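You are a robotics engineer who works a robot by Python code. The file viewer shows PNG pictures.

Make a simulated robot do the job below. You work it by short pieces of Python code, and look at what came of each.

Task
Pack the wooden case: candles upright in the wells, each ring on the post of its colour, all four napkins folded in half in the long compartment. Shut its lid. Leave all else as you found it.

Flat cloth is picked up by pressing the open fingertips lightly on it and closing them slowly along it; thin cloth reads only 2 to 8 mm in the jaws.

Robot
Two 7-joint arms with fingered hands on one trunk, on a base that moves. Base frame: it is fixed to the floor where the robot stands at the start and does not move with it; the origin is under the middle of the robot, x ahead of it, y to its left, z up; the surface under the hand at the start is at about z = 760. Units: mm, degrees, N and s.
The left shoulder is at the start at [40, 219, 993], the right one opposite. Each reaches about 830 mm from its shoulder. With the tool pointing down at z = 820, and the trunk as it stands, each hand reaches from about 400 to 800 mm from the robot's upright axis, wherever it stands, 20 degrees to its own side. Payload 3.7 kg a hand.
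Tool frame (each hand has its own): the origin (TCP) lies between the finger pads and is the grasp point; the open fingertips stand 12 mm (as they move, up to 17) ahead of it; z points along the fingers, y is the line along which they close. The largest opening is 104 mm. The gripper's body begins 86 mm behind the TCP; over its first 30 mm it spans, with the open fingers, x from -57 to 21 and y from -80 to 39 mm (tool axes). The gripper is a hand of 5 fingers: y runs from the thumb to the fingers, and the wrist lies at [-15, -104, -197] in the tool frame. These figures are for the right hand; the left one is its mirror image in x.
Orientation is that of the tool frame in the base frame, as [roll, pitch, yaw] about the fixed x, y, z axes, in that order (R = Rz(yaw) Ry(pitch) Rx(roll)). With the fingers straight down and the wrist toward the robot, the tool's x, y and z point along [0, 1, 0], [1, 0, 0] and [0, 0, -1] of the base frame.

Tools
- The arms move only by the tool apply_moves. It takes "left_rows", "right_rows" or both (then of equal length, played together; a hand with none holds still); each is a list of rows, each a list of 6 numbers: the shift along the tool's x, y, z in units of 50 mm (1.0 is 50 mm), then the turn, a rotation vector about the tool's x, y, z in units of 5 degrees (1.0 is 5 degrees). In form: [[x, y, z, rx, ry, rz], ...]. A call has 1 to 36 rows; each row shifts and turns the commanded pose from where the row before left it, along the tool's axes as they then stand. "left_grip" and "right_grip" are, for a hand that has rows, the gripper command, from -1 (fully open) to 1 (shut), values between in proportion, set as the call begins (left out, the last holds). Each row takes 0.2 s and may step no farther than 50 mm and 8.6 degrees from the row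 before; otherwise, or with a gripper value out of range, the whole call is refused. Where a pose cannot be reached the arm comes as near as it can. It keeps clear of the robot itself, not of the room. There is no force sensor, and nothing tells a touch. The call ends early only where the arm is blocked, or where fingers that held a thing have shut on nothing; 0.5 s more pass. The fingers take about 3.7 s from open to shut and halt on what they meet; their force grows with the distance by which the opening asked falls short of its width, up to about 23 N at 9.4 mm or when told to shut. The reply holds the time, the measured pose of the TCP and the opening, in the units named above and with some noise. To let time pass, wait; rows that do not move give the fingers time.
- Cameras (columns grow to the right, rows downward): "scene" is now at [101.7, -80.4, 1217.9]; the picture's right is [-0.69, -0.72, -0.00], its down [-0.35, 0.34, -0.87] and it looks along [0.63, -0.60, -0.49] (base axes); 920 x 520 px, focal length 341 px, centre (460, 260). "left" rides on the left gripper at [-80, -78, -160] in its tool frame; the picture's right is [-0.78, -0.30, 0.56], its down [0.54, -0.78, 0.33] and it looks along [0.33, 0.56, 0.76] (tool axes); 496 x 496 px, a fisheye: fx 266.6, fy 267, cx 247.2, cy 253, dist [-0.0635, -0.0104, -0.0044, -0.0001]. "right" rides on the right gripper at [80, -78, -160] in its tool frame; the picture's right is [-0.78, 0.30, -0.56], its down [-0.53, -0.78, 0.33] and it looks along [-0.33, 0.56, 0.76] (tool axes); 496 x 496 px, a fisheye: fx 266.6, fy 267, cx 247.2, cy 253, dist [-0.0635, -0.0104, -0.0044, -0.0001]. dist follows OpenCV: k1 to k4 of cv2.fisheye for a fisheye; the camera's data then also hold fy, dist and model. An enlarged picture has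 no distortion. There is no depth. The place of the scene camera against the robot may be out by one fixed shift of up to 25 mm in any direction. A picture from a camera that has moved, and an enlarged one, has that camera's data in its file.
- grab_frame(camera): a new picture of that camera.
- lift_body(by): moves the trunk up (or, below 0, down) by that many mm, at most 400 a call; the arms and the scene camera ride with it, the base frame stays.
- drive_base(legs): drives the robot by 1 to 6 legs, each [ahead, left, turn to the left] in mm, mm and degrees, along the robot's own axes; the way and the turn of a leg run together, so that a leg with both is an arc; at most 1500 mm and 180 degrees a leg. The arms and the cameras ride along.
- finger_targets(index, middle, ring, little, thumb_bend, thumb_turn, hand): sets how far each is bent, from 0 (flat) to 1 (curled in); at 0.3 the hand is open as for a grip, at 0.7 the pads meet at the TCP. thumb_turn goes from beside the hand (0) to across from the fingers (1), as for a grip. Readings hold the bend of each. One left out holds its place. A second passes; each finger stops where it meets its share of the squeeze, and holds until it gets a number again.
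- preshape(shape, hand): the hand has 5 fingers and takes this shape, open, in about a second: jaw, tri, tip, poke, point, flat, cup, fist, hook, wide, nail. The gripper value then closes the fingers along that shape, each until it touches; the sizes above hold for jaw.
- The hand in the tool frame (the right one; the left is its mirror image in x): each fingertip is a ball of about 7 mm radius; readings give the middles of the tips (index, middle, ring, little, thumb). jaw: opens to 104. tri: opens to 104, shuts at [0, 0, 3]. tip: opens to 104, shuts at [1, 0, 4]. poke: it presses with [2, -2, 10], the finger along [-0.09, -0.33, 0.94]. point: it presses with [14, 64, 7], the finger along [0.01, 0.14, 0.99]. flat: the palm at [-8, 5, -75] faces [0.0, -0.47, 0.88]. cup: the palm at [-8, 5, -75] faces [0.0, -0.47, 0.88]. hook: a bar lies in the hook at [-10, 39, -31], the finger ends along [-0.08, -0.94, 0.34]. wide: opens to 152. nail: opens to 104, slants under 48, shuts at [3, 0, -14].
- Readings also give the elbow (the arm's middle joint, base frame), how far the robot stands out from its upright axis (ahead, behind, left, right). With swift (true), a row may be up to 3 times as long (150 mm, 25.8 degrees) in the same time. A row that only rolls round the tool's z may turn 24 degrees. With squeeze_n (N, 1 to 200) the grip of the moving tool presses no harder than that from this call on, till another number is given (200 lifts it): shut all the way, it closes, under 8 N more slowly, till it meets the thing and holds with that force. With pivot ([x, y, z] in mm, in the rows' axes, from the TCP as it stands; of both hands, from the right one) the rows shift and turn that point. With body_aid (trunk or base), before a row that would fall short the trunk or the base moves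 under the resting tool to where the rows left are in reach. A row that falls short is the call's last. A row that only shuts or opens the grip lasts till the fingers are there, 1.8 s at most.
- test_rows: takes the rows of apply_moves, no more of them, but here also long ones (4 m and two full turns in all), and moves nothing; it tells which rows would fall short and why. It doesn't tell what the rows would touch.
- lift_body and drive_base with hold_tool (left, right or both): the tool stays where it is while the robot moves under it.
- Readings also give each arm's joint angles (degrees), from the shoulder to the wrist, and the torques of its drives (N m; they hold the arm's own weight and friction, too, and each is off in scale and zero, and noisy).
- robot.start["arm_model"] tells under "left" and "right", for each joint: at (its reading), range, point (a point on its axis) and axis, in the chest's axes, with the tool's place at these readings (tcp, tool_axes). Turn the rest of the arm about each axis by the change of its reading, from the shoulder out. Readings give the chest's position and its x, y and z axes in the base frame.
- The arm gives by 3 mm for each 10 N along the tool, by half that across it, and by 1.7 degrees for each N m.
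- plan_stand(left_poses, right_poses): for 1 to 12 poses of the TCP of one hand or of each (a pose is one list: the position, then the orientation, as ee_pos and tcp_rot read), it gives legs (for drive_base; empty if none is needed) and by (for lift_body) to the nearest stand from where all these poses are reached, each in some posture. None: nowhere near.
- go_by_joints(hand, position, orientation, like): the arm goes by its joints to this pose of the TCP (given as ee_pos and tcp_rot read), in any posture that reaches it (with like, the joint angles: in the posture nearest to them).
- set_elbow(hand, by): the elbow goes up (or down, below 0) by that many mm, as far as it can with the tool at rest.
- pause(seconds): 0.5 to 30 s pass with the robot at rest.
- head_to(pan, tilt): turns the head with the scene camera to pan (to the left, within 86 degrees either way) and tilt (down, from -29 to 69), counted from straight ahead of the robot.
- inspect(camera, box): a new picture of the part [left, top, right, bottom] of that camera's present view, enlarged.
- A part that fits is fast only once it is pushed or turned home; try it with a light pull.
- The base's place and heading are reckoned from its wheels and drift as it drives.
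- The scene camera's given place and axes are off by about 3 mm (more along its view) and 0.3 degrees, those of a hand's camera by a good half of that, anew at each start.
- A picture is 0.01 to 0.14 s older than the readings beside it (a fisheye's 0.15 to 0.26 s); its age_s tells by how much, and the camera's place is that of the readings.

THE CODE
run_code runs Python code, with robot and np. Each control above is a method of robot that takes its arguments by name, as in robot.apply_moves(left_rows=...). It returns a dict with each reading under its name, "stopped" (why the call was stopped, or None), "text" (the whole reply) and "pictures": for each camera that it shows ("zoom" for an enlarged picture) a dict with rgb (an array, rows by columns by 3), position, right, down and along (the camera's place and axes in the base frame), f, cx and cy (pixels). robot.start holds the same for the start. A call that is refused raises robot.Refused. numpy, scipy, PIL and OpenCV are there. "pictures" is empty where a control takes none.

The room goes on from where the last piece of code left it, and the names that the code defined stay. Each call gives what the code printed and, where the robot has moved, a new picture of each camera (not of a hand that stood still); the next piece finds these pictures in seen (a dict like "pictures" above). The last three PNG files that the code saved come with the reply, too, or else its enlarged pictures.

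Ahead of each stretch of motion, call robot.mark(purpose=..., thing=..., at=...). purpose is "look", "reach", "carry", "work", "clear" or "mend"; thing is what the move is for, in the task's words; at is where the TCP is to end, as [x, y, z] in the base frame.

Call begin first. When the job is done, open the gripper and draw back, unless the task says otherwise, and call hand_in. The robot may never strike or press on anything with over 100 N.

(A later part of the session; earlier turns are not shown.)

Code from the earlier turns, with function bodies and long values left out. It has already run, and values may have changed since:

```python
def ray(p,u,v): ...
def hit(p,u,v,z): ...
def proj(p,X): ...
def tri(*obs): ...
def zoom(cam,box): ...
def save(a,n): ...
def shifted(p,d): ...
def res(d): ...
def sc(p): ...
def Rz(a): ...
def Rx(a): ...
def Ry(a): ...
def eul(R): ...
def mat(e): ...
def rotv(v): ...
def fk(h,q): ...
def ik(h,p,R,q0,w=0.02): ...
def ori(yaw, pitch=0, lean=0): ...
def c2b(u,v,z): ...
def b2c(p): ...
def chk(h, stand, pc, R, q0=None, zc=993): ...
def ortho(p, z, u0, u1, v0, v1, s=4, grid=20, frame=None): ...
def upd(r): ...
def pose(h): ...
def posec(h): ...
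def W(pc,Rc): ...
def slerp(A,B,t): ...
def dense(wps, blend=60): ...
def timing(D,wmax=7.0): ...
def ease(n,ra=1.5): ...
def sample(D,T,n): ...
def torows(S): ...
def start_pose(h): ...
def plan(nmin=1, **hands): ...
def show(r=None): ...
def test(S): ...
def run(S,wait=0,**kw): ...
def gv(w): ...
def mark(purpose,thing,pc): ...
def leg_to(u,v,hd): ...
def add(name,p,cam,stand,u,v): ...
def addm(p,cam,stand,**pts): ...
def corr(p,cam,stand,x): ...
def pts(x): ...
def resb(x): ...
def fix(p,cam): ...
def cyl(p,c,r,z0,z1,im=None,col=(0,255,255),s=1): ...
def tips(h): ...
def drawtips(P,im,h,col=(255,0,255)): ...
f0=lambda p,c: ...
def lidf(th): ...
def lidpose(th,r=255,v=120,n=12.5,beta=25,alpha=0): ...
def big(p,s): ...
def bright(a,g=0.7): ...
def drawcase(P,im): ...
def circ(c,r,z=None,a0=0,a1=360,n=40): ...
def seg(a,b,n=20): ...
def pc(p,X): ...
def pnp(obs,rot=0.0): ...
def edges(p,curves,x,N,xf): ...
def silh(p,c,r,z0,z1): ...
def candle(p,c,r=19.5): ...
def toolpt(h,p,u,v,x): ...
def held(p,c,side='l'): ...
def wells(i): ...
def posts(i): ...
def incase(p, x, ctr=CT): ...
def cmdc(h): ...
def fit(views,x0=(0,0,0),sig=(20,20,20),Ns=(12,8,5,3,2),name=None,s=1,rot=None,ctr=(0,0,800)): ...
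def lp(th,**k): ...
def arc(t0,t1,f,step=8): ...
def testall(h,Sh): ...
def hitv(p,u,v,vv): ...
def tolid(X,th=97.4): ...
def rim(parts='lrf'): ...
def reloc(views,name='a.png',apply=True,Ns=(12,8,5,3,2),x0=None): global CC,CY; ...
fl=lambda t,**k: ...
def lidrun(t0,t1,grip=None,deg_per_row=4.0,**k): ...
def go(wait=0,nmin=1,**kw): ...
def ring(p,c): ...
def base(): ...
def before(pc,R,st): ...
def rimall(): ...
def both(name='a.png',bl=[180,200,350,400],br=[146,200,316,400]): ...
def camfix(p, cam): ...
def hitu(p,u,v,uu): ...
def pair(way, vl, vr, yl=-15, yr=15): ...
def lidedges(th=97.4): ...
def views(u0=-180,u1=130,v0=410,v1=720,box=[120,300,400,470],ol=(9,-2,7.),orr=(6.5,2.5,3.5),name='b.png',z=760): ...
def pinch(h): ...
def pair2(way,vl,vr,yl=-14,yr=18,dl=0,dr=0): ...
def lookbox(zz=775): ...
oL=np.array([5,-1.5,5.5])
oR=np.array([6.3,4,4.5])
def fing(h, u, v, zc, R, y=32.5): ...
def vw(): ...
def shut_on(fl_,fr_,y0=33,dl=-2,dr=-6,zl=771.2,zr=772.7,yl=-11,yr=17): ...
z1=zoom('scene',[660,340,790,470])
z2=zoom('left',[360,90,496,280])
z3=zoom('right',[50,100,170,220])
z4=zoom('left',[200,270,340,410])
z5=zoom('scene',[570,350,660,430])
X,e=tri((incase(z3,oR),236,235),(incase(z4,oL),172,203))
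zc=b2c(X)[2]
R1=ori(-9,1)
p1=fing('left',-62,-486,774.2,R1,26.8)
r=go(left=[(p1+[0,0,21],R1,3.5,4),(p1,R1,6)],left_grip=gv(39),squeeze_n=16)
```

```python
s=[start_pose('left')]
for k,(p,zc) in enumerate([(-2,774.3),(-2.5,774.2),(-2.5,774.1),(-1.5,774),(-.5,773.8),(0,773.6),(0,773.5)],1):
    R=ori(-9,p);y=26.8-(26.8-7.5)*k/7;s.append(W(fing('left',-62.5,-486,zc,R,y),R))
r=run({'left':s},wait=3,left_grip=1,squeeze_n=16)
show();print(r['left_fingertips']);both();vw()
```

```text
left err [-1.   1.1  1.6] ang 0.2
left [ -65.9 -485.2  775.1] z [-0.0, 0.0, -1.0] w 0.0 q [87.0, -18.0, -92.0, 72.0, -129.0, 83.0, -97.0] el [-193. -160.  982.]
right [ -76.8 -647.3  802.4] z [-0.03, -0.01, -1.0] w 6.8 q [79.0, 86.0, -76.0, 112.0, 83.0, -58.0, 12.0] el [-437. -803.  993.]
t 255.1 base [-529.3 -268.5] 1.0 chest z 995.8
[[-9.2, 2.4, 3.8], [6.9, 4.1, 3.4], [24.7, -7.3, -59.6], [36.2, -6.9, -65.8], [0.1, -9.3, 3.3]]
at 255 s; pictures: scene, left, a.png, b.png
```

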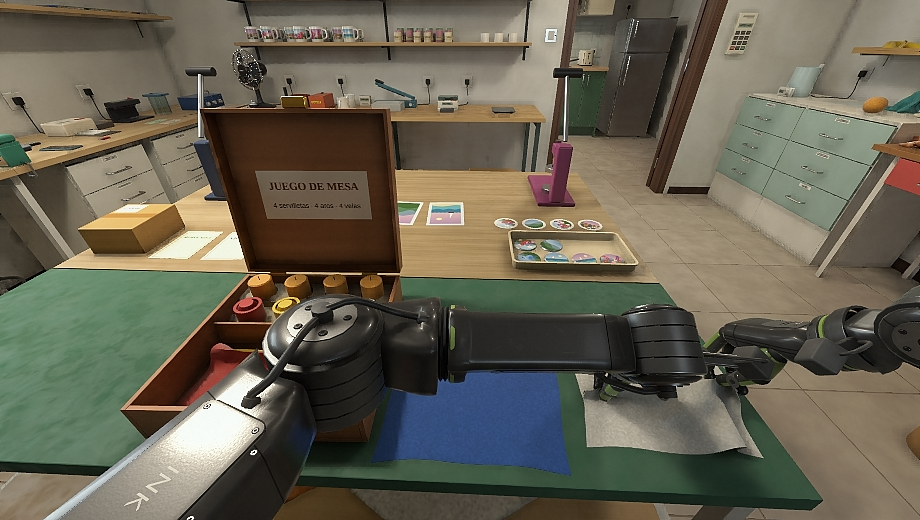

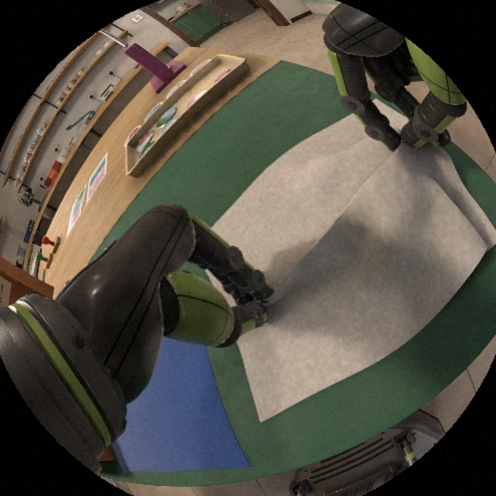

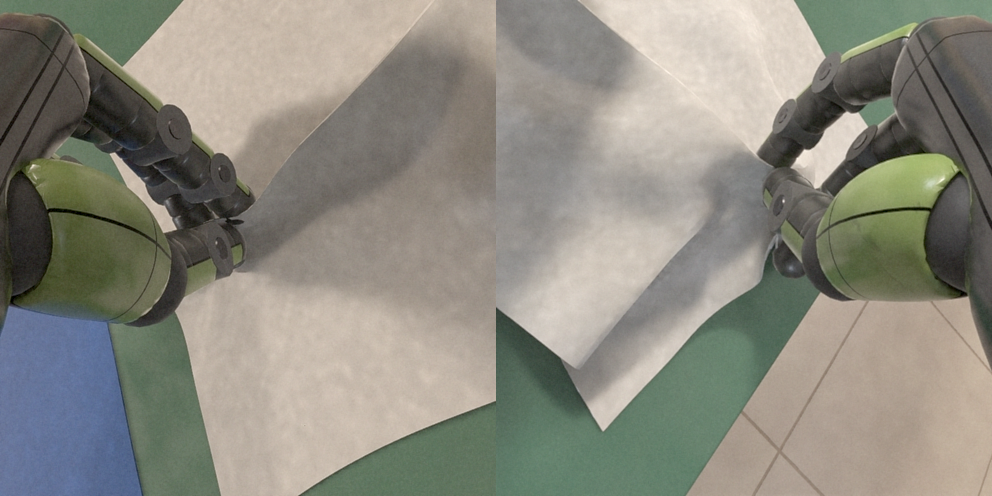

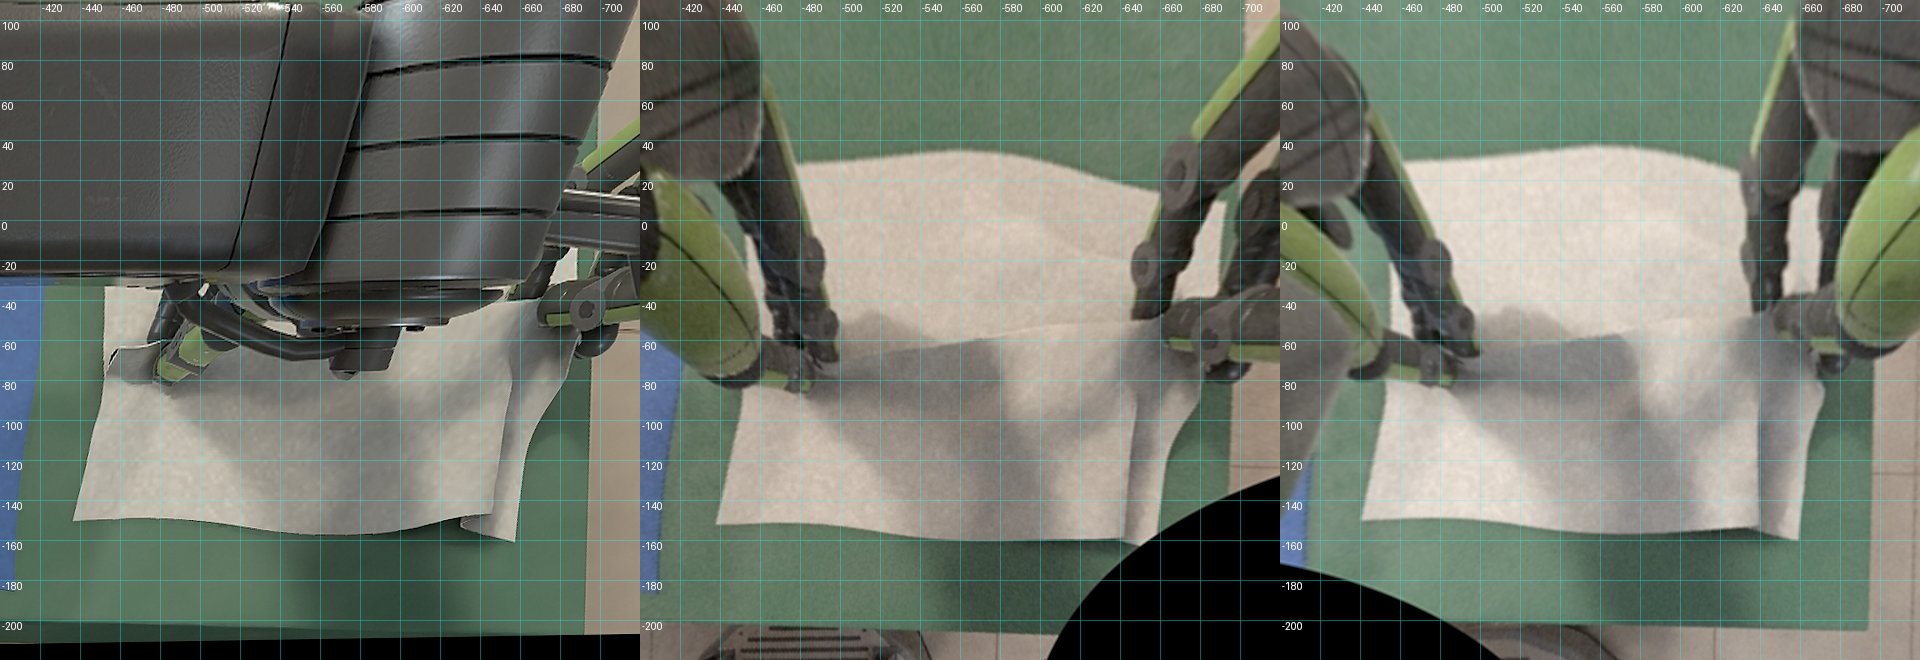

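```python
mark('carry','white napkin',(-66,-485,835))
r=go(left=[((-64,-485,835),ori(-10,0),8)],right=[((-80,-648,835),ori(17,0),6)])
show();print(r['left_fingertips'],r['right_fingertips']);both();vw()
```

```text
left err [ 0.7  1.1 -0.2] ang 0.2
right err [0.1 0.3 0.2] ang 0.3
left [ -63.3 -483.9  834.8] z [-0.0, -0.0, -1.0] w 0.0 q [94.0, -17.0, -86.0, 73.0, -124.0, 86.0, -101.0] el [-192. -156. 1015.]
right [ -79.9 -647.7  835.2] z [0.0, -0.0, -1.0] w 6.8 q [81.0, 87.0, -73.0, 114.0, 85.0, -61.0, 12.0] el [-444. -804.  997.]
t 257.6 base [-529.2 -268.6] 1.0 chest z 995.8
[[-9.2, 2.4, 3.8], [6.9, 4.1, 3.4], [25.0, -5.6, -64.8], [36.9, -4.3, -69.7], [0.1, -9.3, 3.3]] [[8.3, 23.7, 2.7], [-9.8, -10.6, -1.8], [-25.9, -4.3, -65.9], [-37.4, -5.4, -70.2], [3.6, 9.7, -4.0]]
at 258 s; pictures: scene, right, left, a.png, b.png
```

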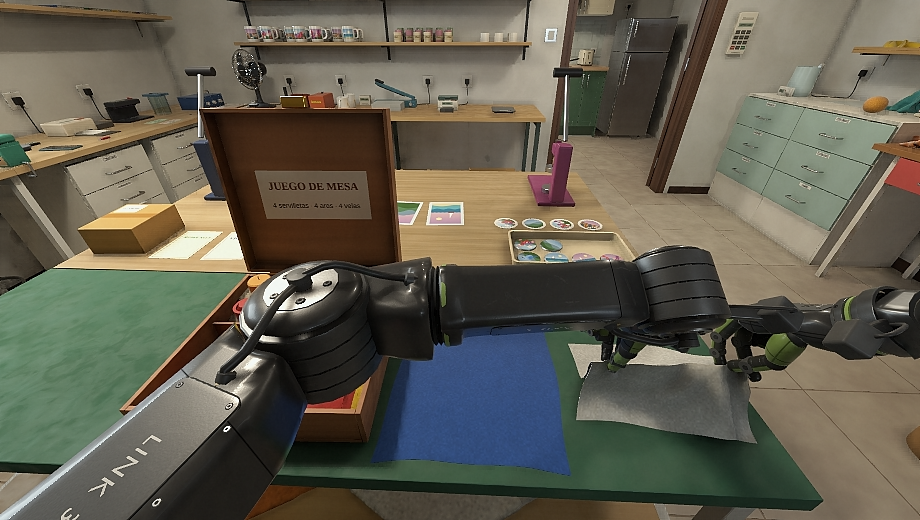

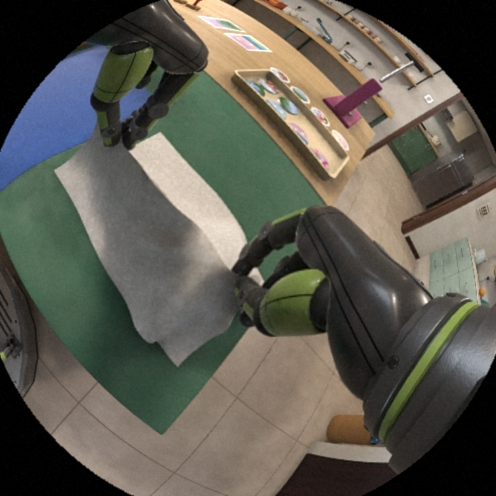

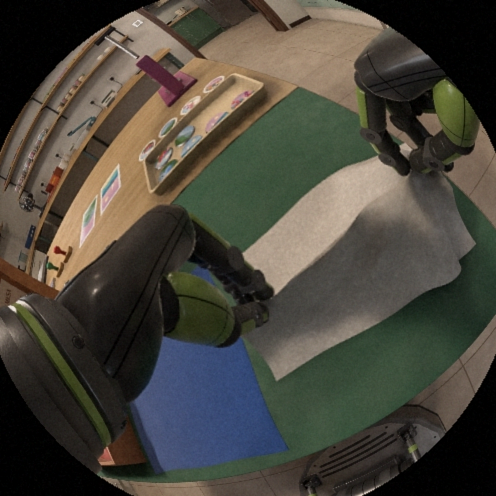

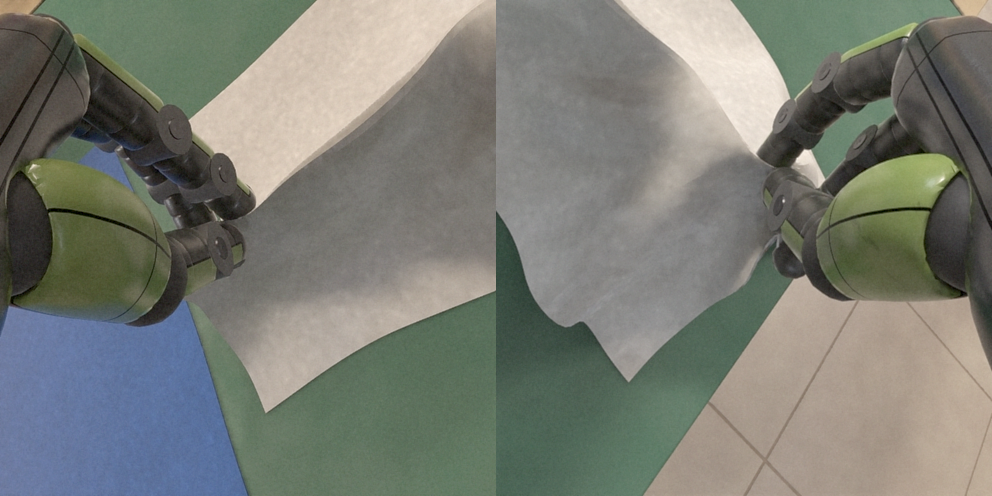

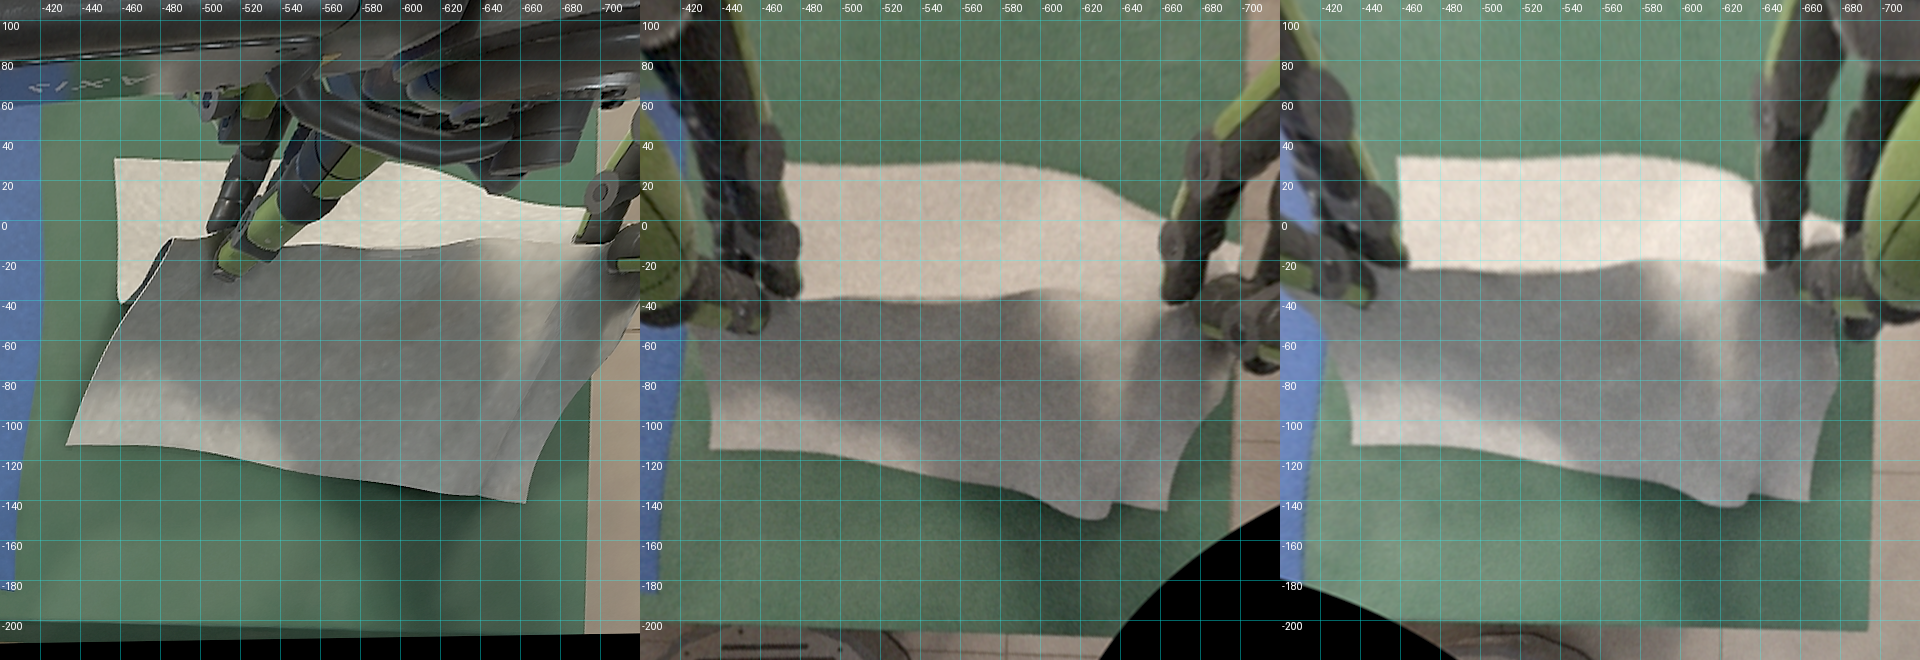

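```python
mark('mend','white napkin',(-24,-484,788))
r=go(left=[((-38,-484,815),ori(-10,0),9,15),((-25,-484,788),ori(-10,0),8)],right=[((-74,-648,810),ori(17,0),6)])
R1=ori(-10,-6);p1=fing('left',-98,-478,792,R1,20)
r=go(left=[((-27,-484,792),ori(-10,0),1.5,1),((-34,-484,808),ori(-10,-1),9,8),(p1+[15,0,12],R1,14,8),(p1,R1,10)],left_grip=gv(26))
show();both();vw()
```

```text
left err [ 0.8  1.1 -0.6] ang 0.2
right err [ 0.5  0.7 -1. ] ang 0.3
left err [0.1 1.6 0.3] ang 0.2
left [-112.1 -474.5  794.4] z [-0.1, 0.01, -0.99] w 25.1 q [89.0, -15.0, -88.0, 80.0, -122.0, 89.0, -95.0] el [-189. -149.  993.]
right [ -73.9 -647.4  809.5] z [0.0, -0.01, -1.0] w 6.8 q [78.0, 87.0, -75.0, 113.0, 83.0, -57.0, 12.0] el [-440. -804.  994.]
t 263.4 base [-529.2 -268.6] 1.0 chest z 996.3
at 263 s; pictures: scene, right, left, a.png, b.png
```

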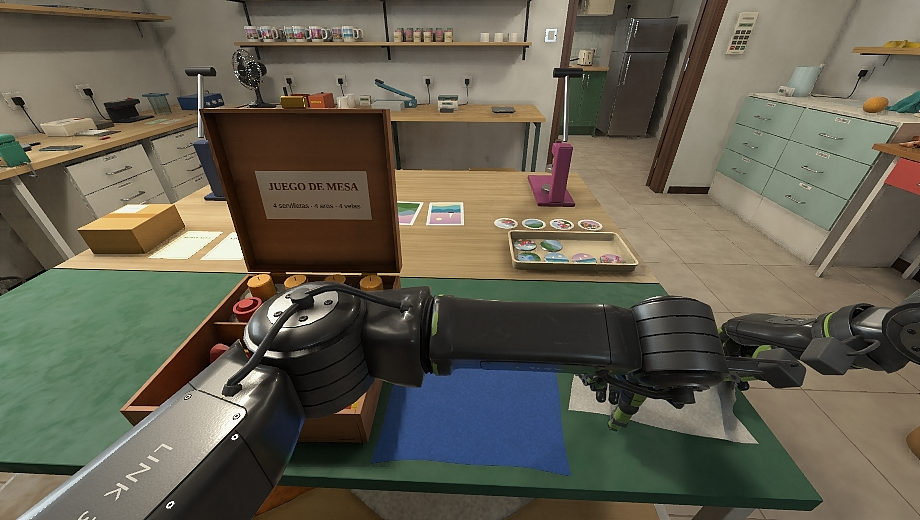

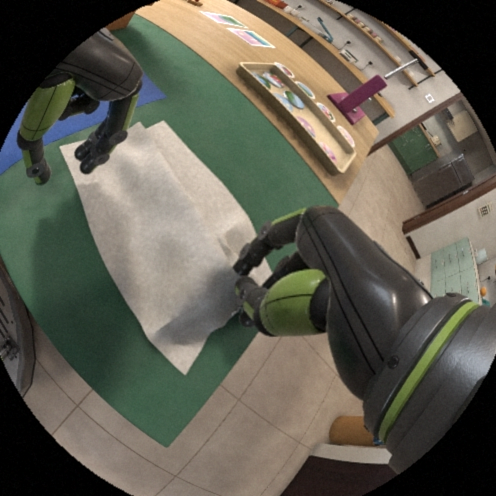

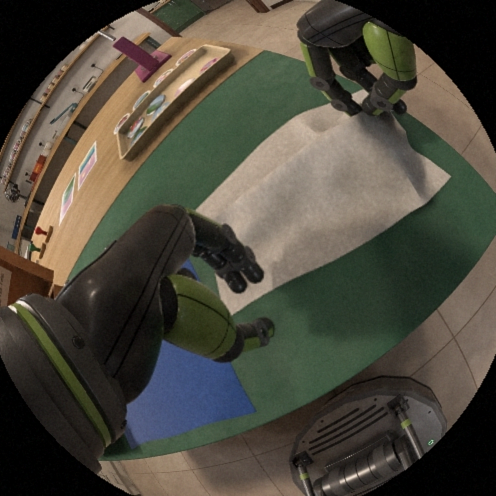

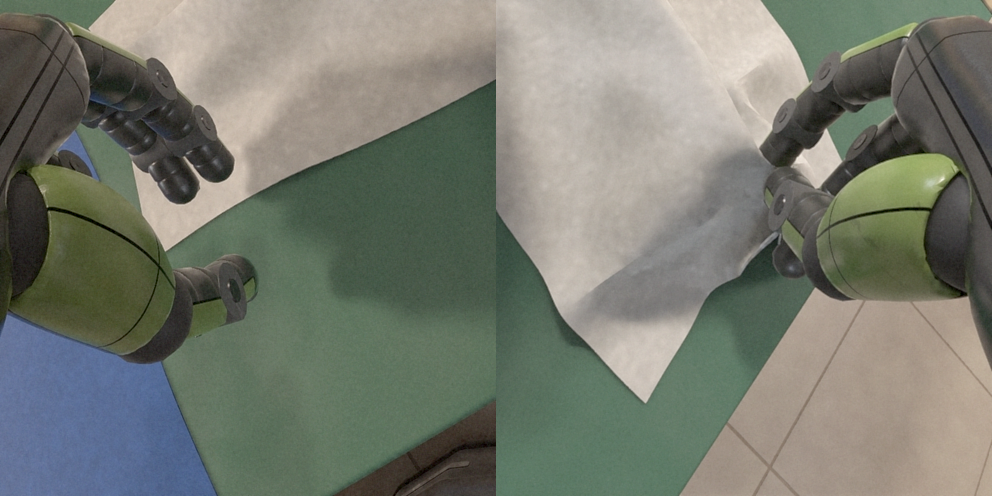

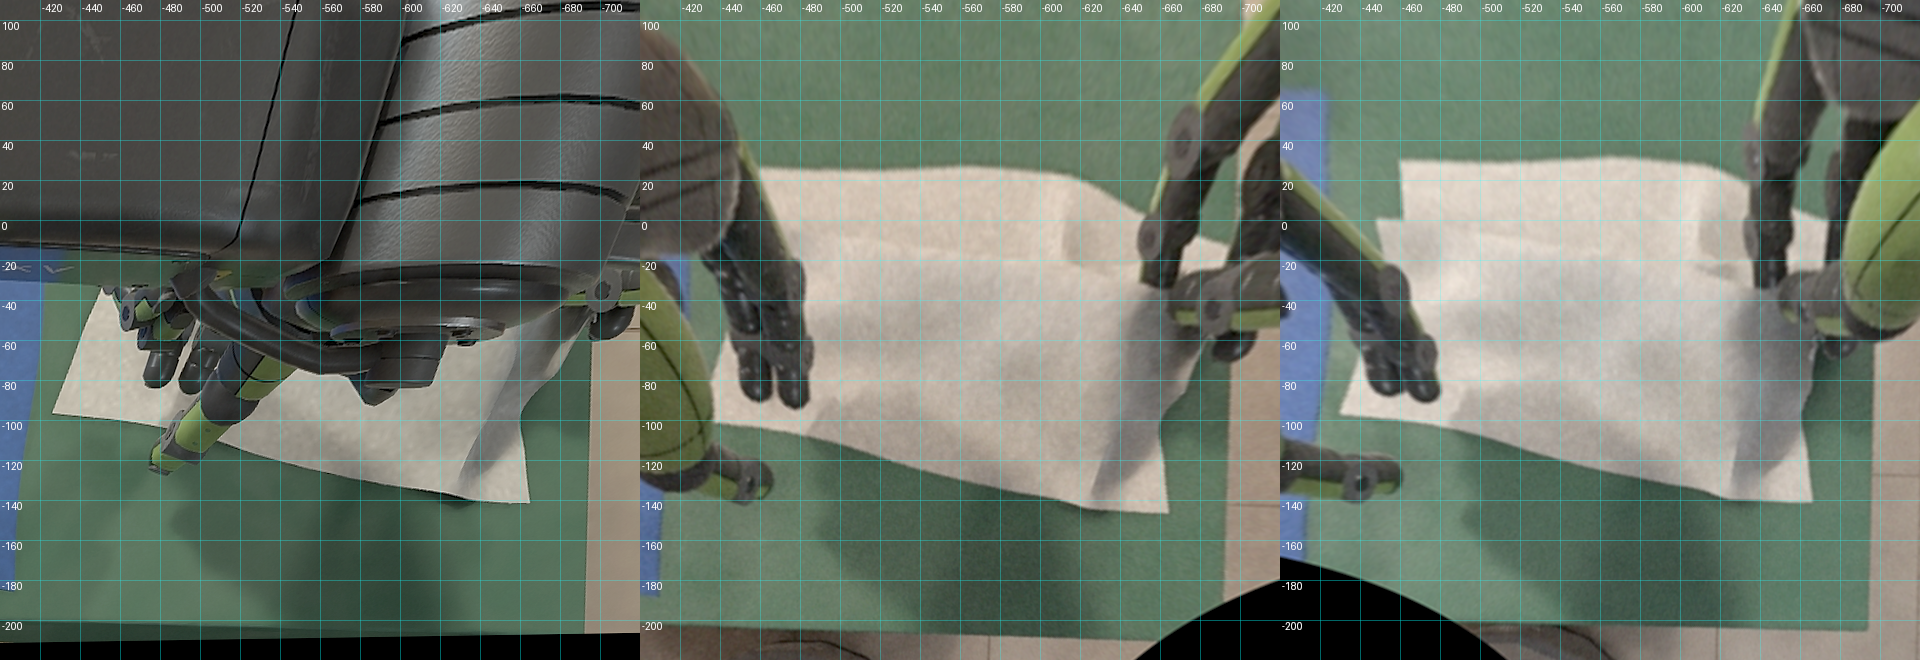

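```python
p1=fing('left',-88,-471,771.4,R1,20);p2=fing('left',-139,-476,771.4,R1,20)
mark('mend','white napkin',p2)
r=go(left=[(p1+[0,0,6],R1,8,3),(p1,R1,3)])
r=go(left=[(p2,R1,2.4)])
show();print(r['left_fingertips']);both();vw()
```

```text
left err [1.3 1.1 2.5] ang 0.4
left err [1.2 2.2 2. ] ang 0.4
left [-152.  -471.9  775.5] z [-0.1, 0.01, -1.0] w 25.4 q [87.0, -16.0, -90.0, 88.0, -124.0, 92.0, -88.0] el [-190. -149.  980.]
right [ -73.9 -647.2  809.7] z [0.0, -0.01, -1.0] w 6.8 q [78.0, 87.0, -75.0, 113.0, 83.0, -57.0, 12.0] el [-441. -804.  993.]
t 269.9 base [-529.2 -268.6] 1.0 chest z 995.9
[[-7.6, 17.5, 3.6], [9.5, 21.8, 4.2], [25.4, -7.1, -54.6], [35.9, -8.4, -62.0], [0.4, -21.2, 3.5]]
at 270 s; pictures: scene, left, a.png, b.png
```

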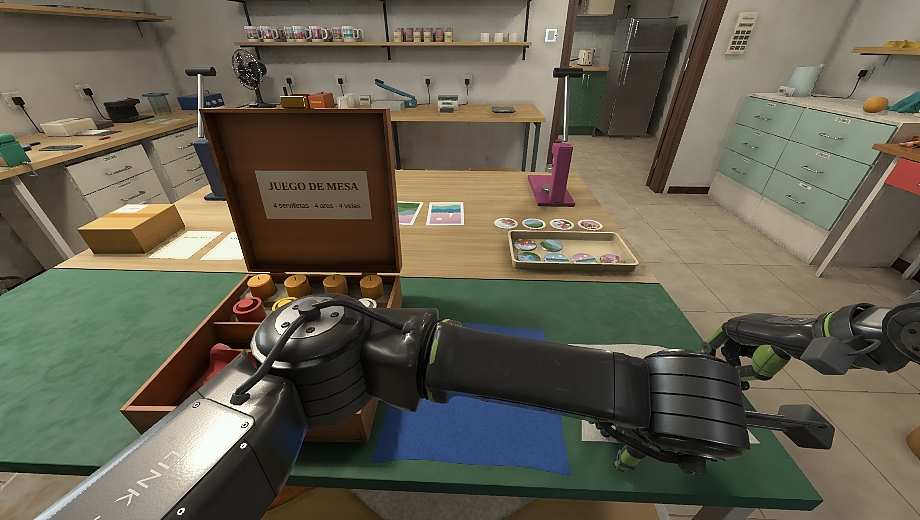

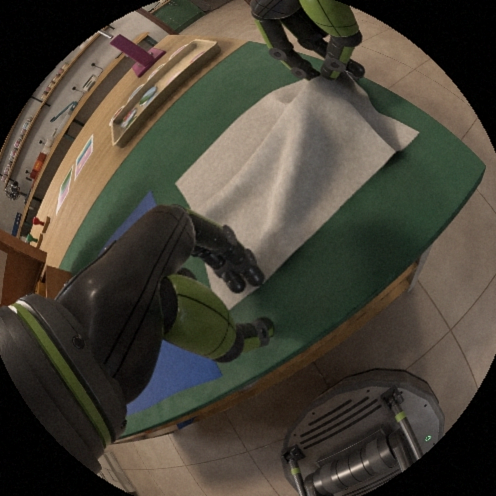

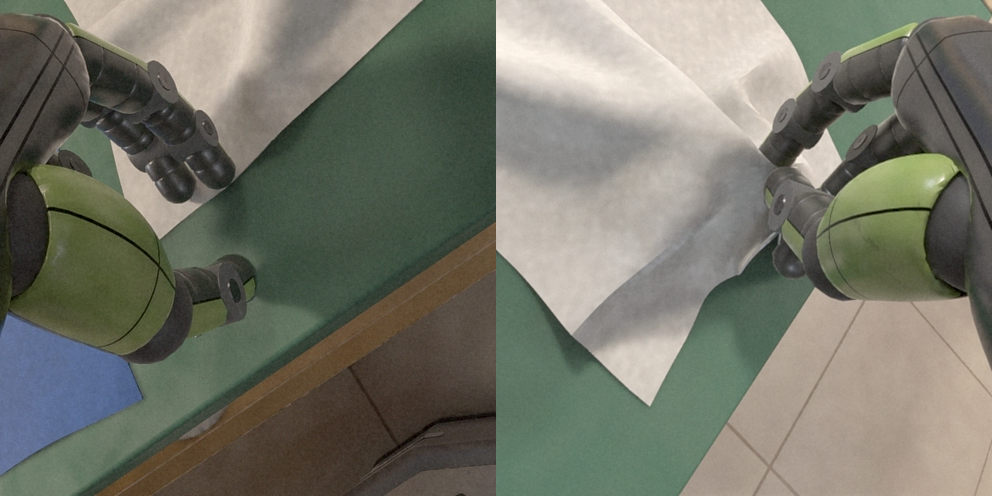

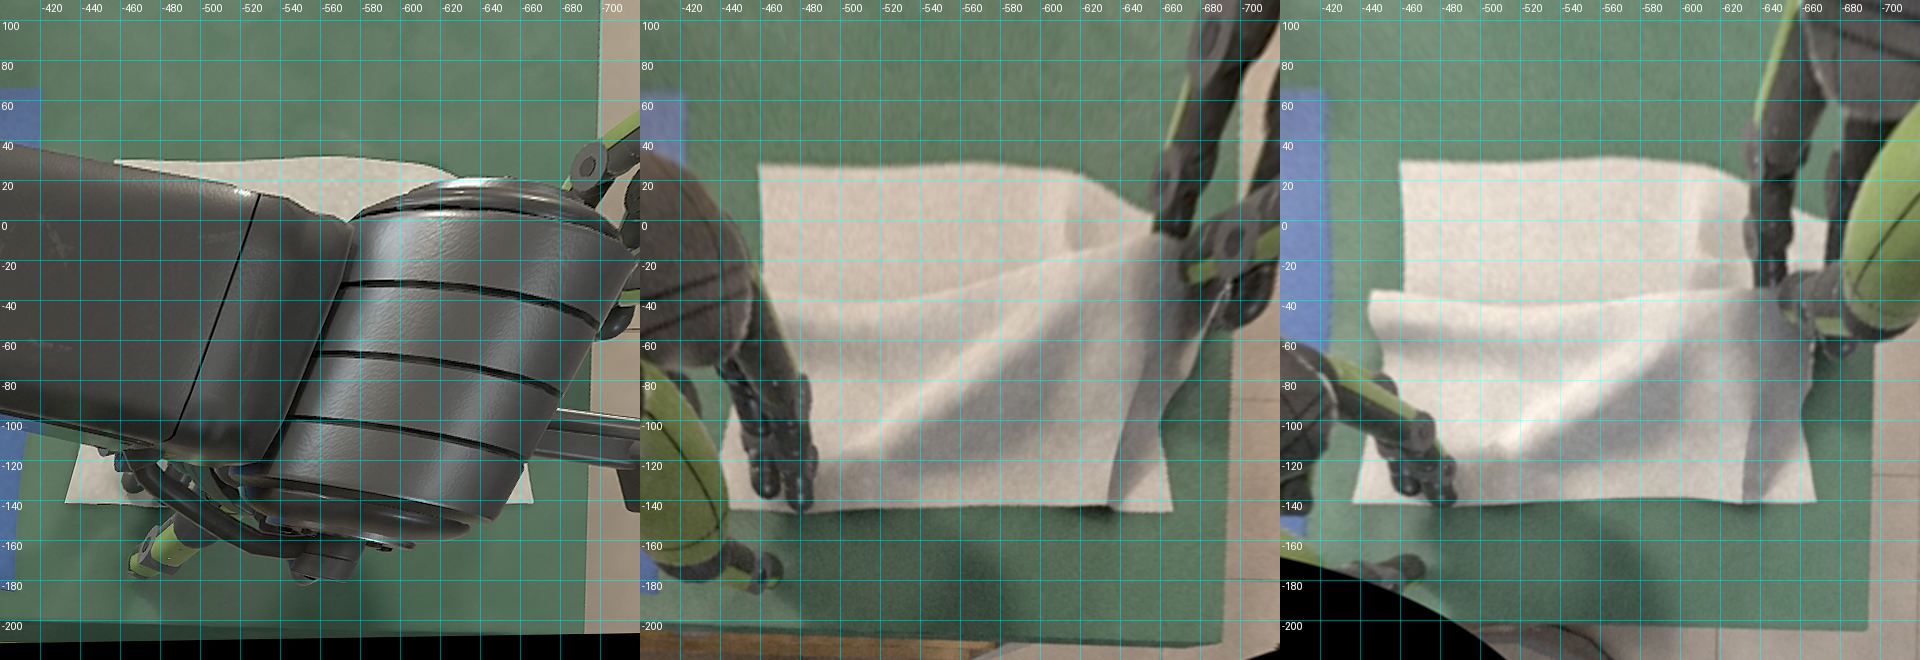

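```python
p1=fing('left',-122,-472,771.4,R1,20);p2=fing('left',-165,-475,771.4,R1,20)
r=go(left=[(cmdc('left')[0]+[3,0,9],R1,6,3),(p1+[-3,0,9],R1,8,3),(p1,R1,3.5)],right=[((-84,-645,802),ori(17,0),3)])
r=go(left=[(p2,R1,2.4)],right=[((-106,-643,797),ori(17,0),2)])
show();print(r['left_fingertips']);both();vw()
```

```text
left err [0.5 2.4 2.3] ang 0.4
right err [0.4 1.  0.2] ang 0.3
left err [1.  1.5 2.2] ang 0.3
right err [ 0.5 -0.  -0.8] ang 0.3
left [-178.2 -471.6  775.7] z [-0.1, 0.01, -0.99] w 26.0 q [86.0, -16.0, -90.0, 92.0, -124.0, 95.0, -84.0] el [-191. -154.  978.]
right [-105.5 -643.   796.2] z [0.0, -0.01, -1.0] w 6.8 q [75.0, 92.0, -76.0, 120.0, 81.0, -53.0, 15.0] el [-470. -806.  999.]
t 276.1 base [-529.2 -268.6] 1.0 chest z 995.6
[[-8.0, 21.0, 4.4], [9.1, 19.8, 3.9], [25.4, -7.1, -54.6], [35.9, -8.4, -62.0], [0.4, -21.2, 3.5]]
at 276 s; pictures: scene, right, left, a.png, b.png
```

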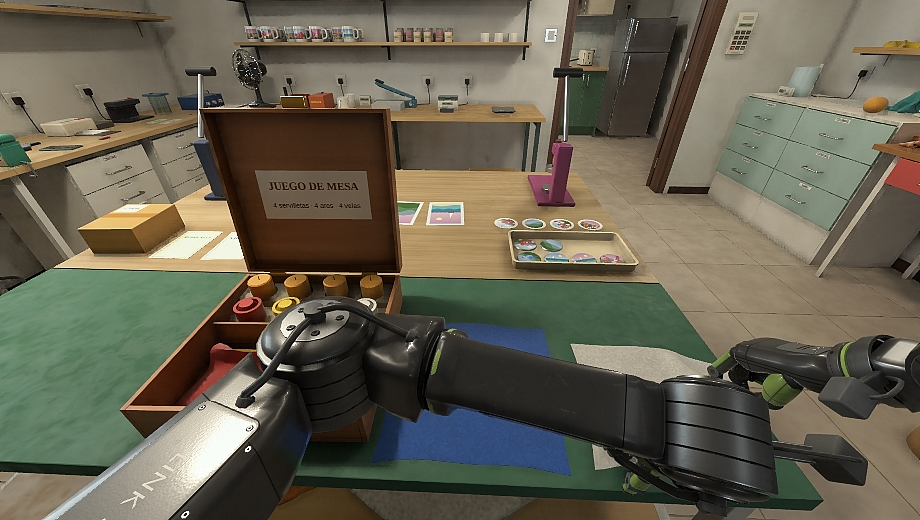

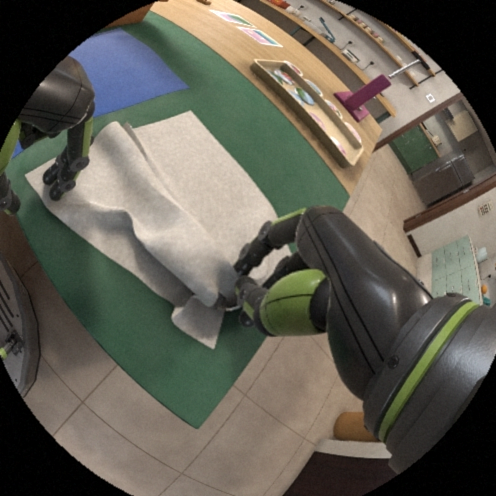

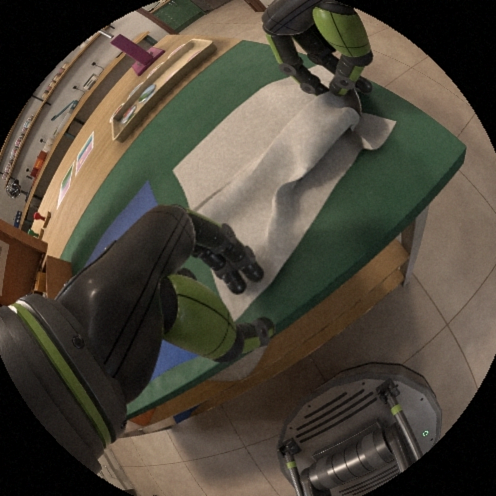

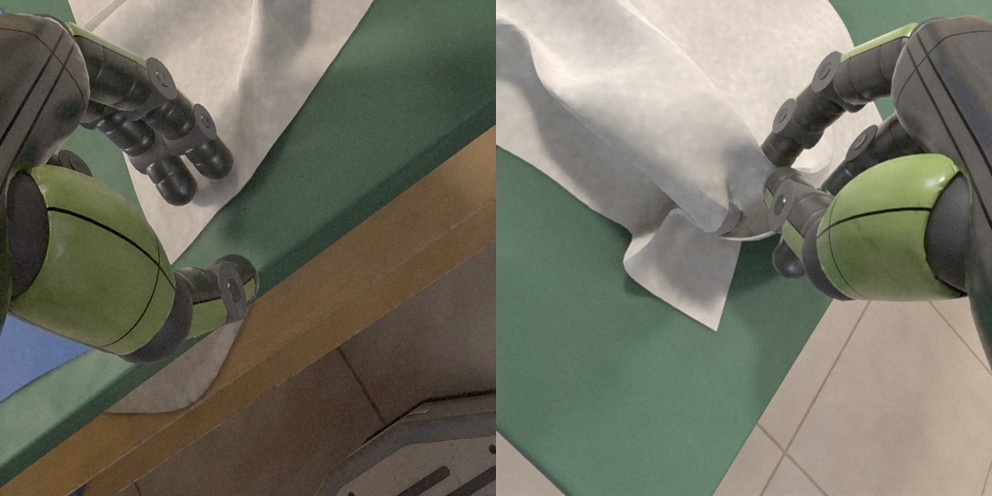

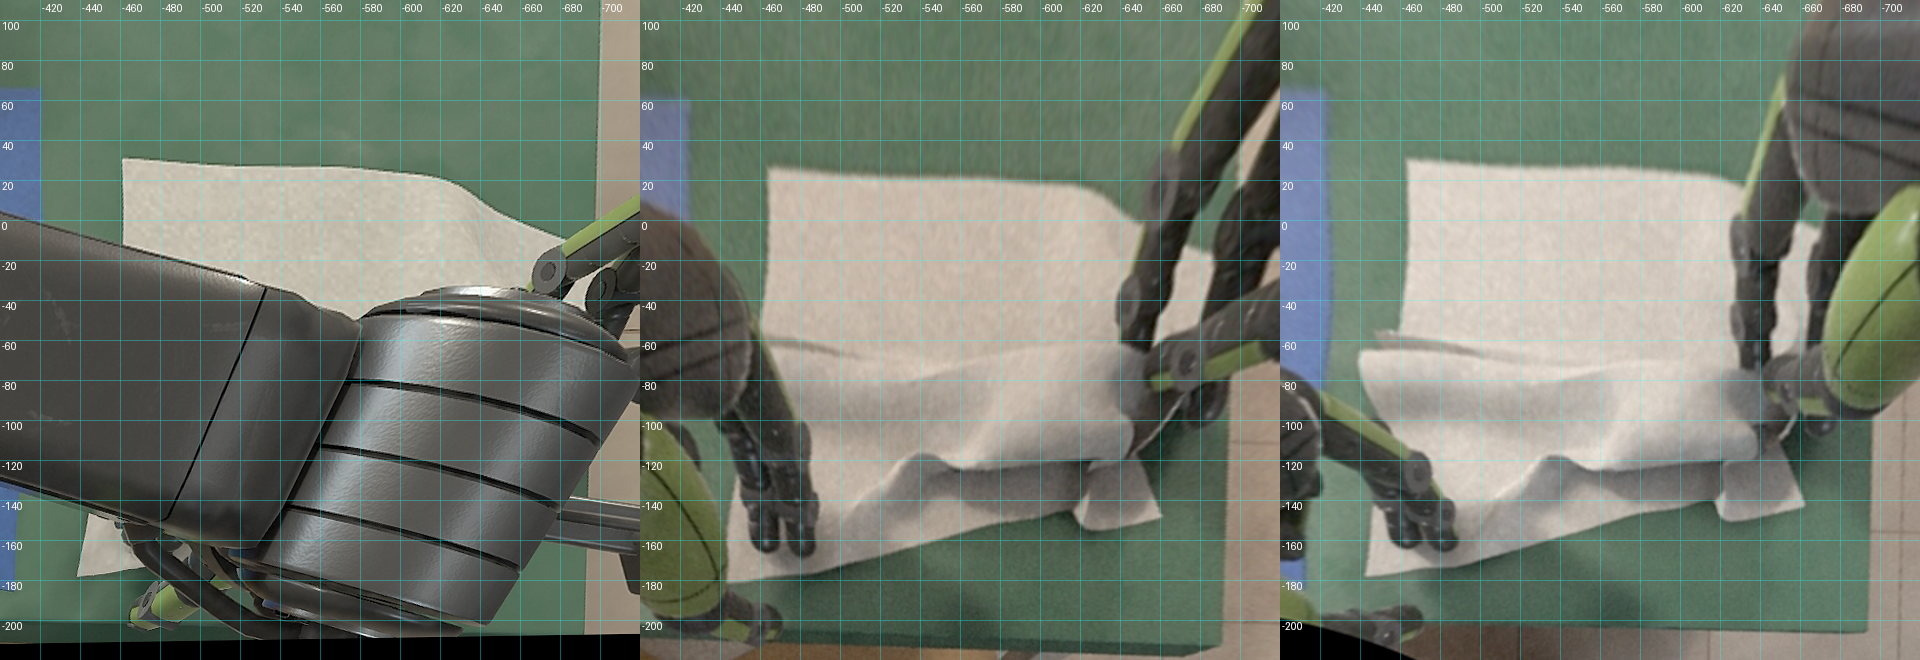

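```python
R2=ori(-9,1);p3=np.array([-75+5,-485,773.9])
mark('reach','white napkin',p3)
r=go(left=[(cmdc('left')[0]+[6,0,22],R1,9,10),(p3+[-10,0,32],R2,16,12),(p3+[0,0,18],R2,8,4),(p3,R2,6)],right=[((-88,-646,803),ori(17,0),3)],left_grip=gv(42))
show();print(r['left_fingertips']);both();vw()
```

```text
left err [0.5 2.2 1.3] ang 0.3
right err [ 0.6  0.1 -1.3] ang 0.3
left [ -69.5 -482.8  775.2] z [0.01, -0.0, -1.0] w 41.9 q [88.0, -17.0, -93.0, 74.0, -129.0, 82.0, -95.0] el [-192. -156.  987.]
right [ -87.4 -645.9  801.7] z [0.0, -0.01, -1.0] w 6.8 q [76.0, 89.0, -75.0, 116.0, 82.0, -55.0, 13.0] el [-453. -805.  995.]
t 279.3 base [-529.2 -268.6] 1.0 chest z 995.9
[[-8.6, 27.9, 4.2], [8.0, 27.3, 4.3], [25.4, -7.1, -54.6], [35.9, -8.4, -62.0], [0.1, -29.8, 3.2]]
at 279 s; pictures: scene, right, left, a.png, b.png
```

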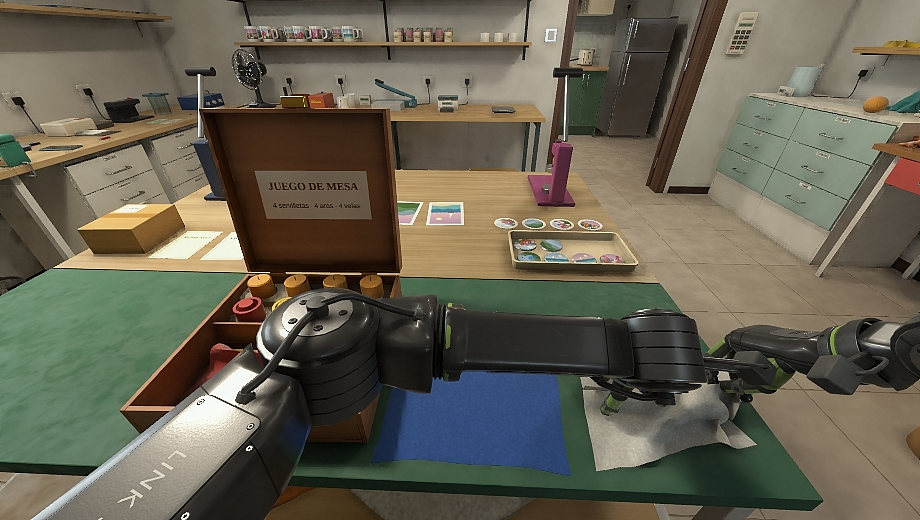

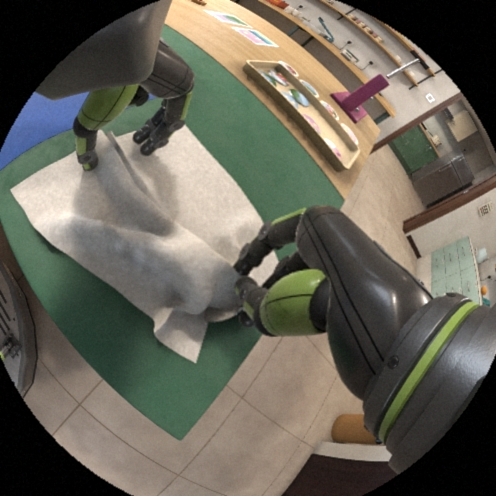

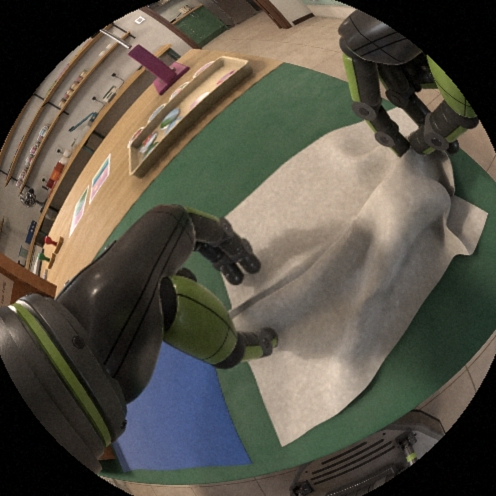

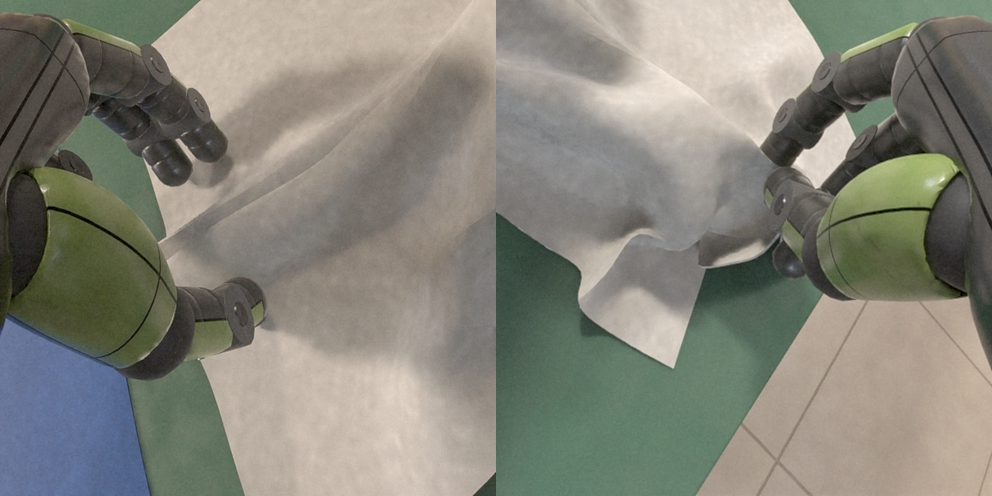

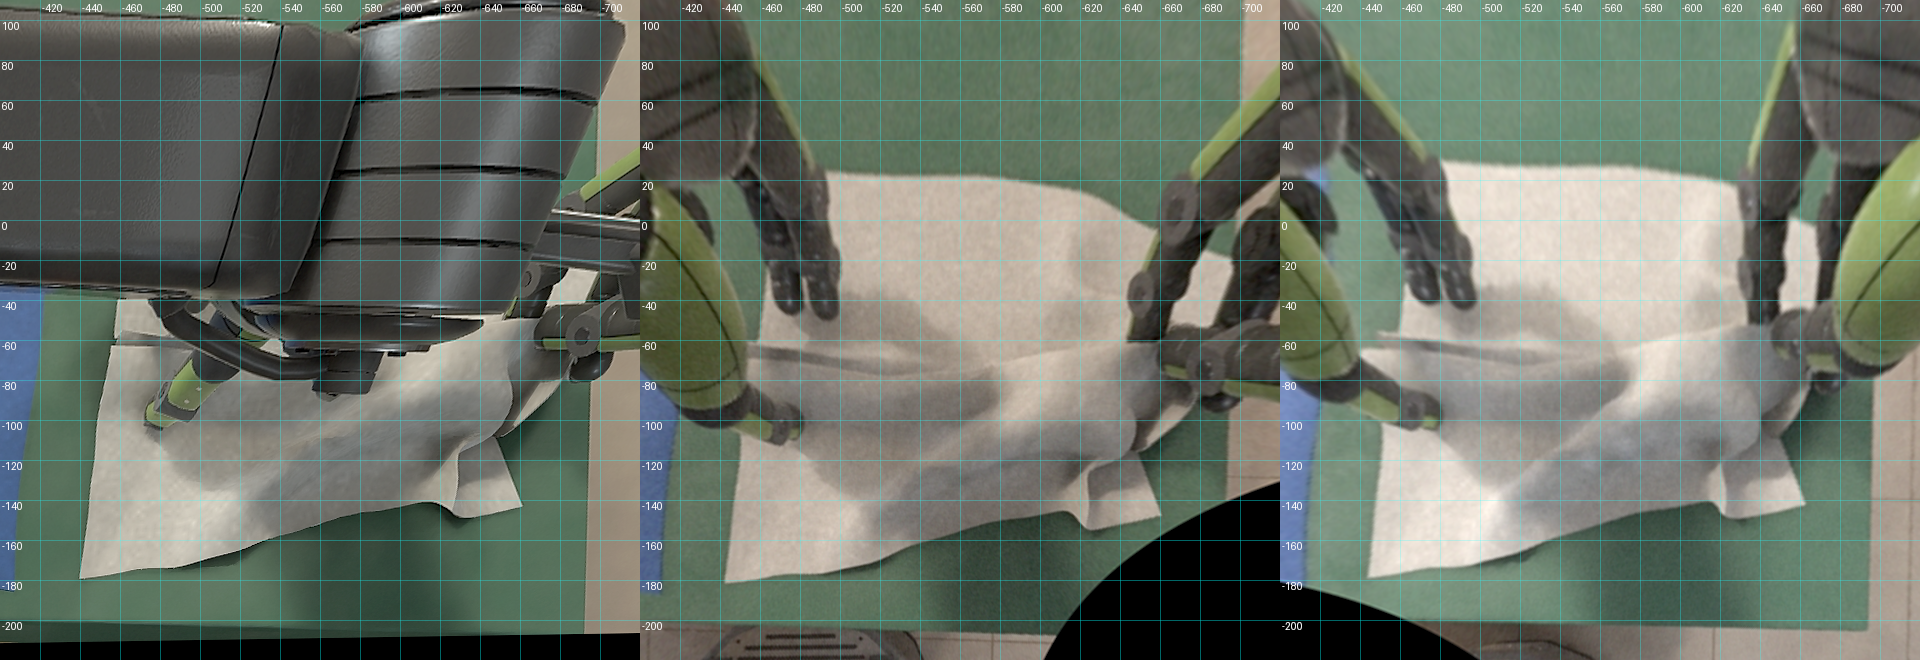

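```python
r=go(left=[((-70,-486,773.7),ori(-9,-.5),2)],left_grip=1,squeeze_n=16,wait=8)
show();print(r['left_fingertips']);both();vw()
```

```text
left err [0.8 1.4 3.4] ang 0.3
left [ -69.2 -484.6  777.1] z [-0.0, -0.0, -1.0] w 0.0 q [88.0, -17.0, -92.0, 73.0, -128.0, 82.0, -96.0] el [-193. -158.  987.]
right [ -87.9 -646.   801.7] z [0.0, -0.01, -1.0] w 6.8 q [76.0, 89.0, -75.0, 116.0, 82.0, -55.0, 13.0] el [-453. -805.  996.]
t 281.9 base [-529.2 -268.6] 1.0 chest z 996.0
[[-7.6, 4.4, 5.4], [9.0, 5.0, 5.9], [24.7, -7.5, -60.7], [36.6, -7.3, -67.1], [-0.2, -8.0, 5.3]]
at 282 s; pictures: scene, left, a.png, b.png
```

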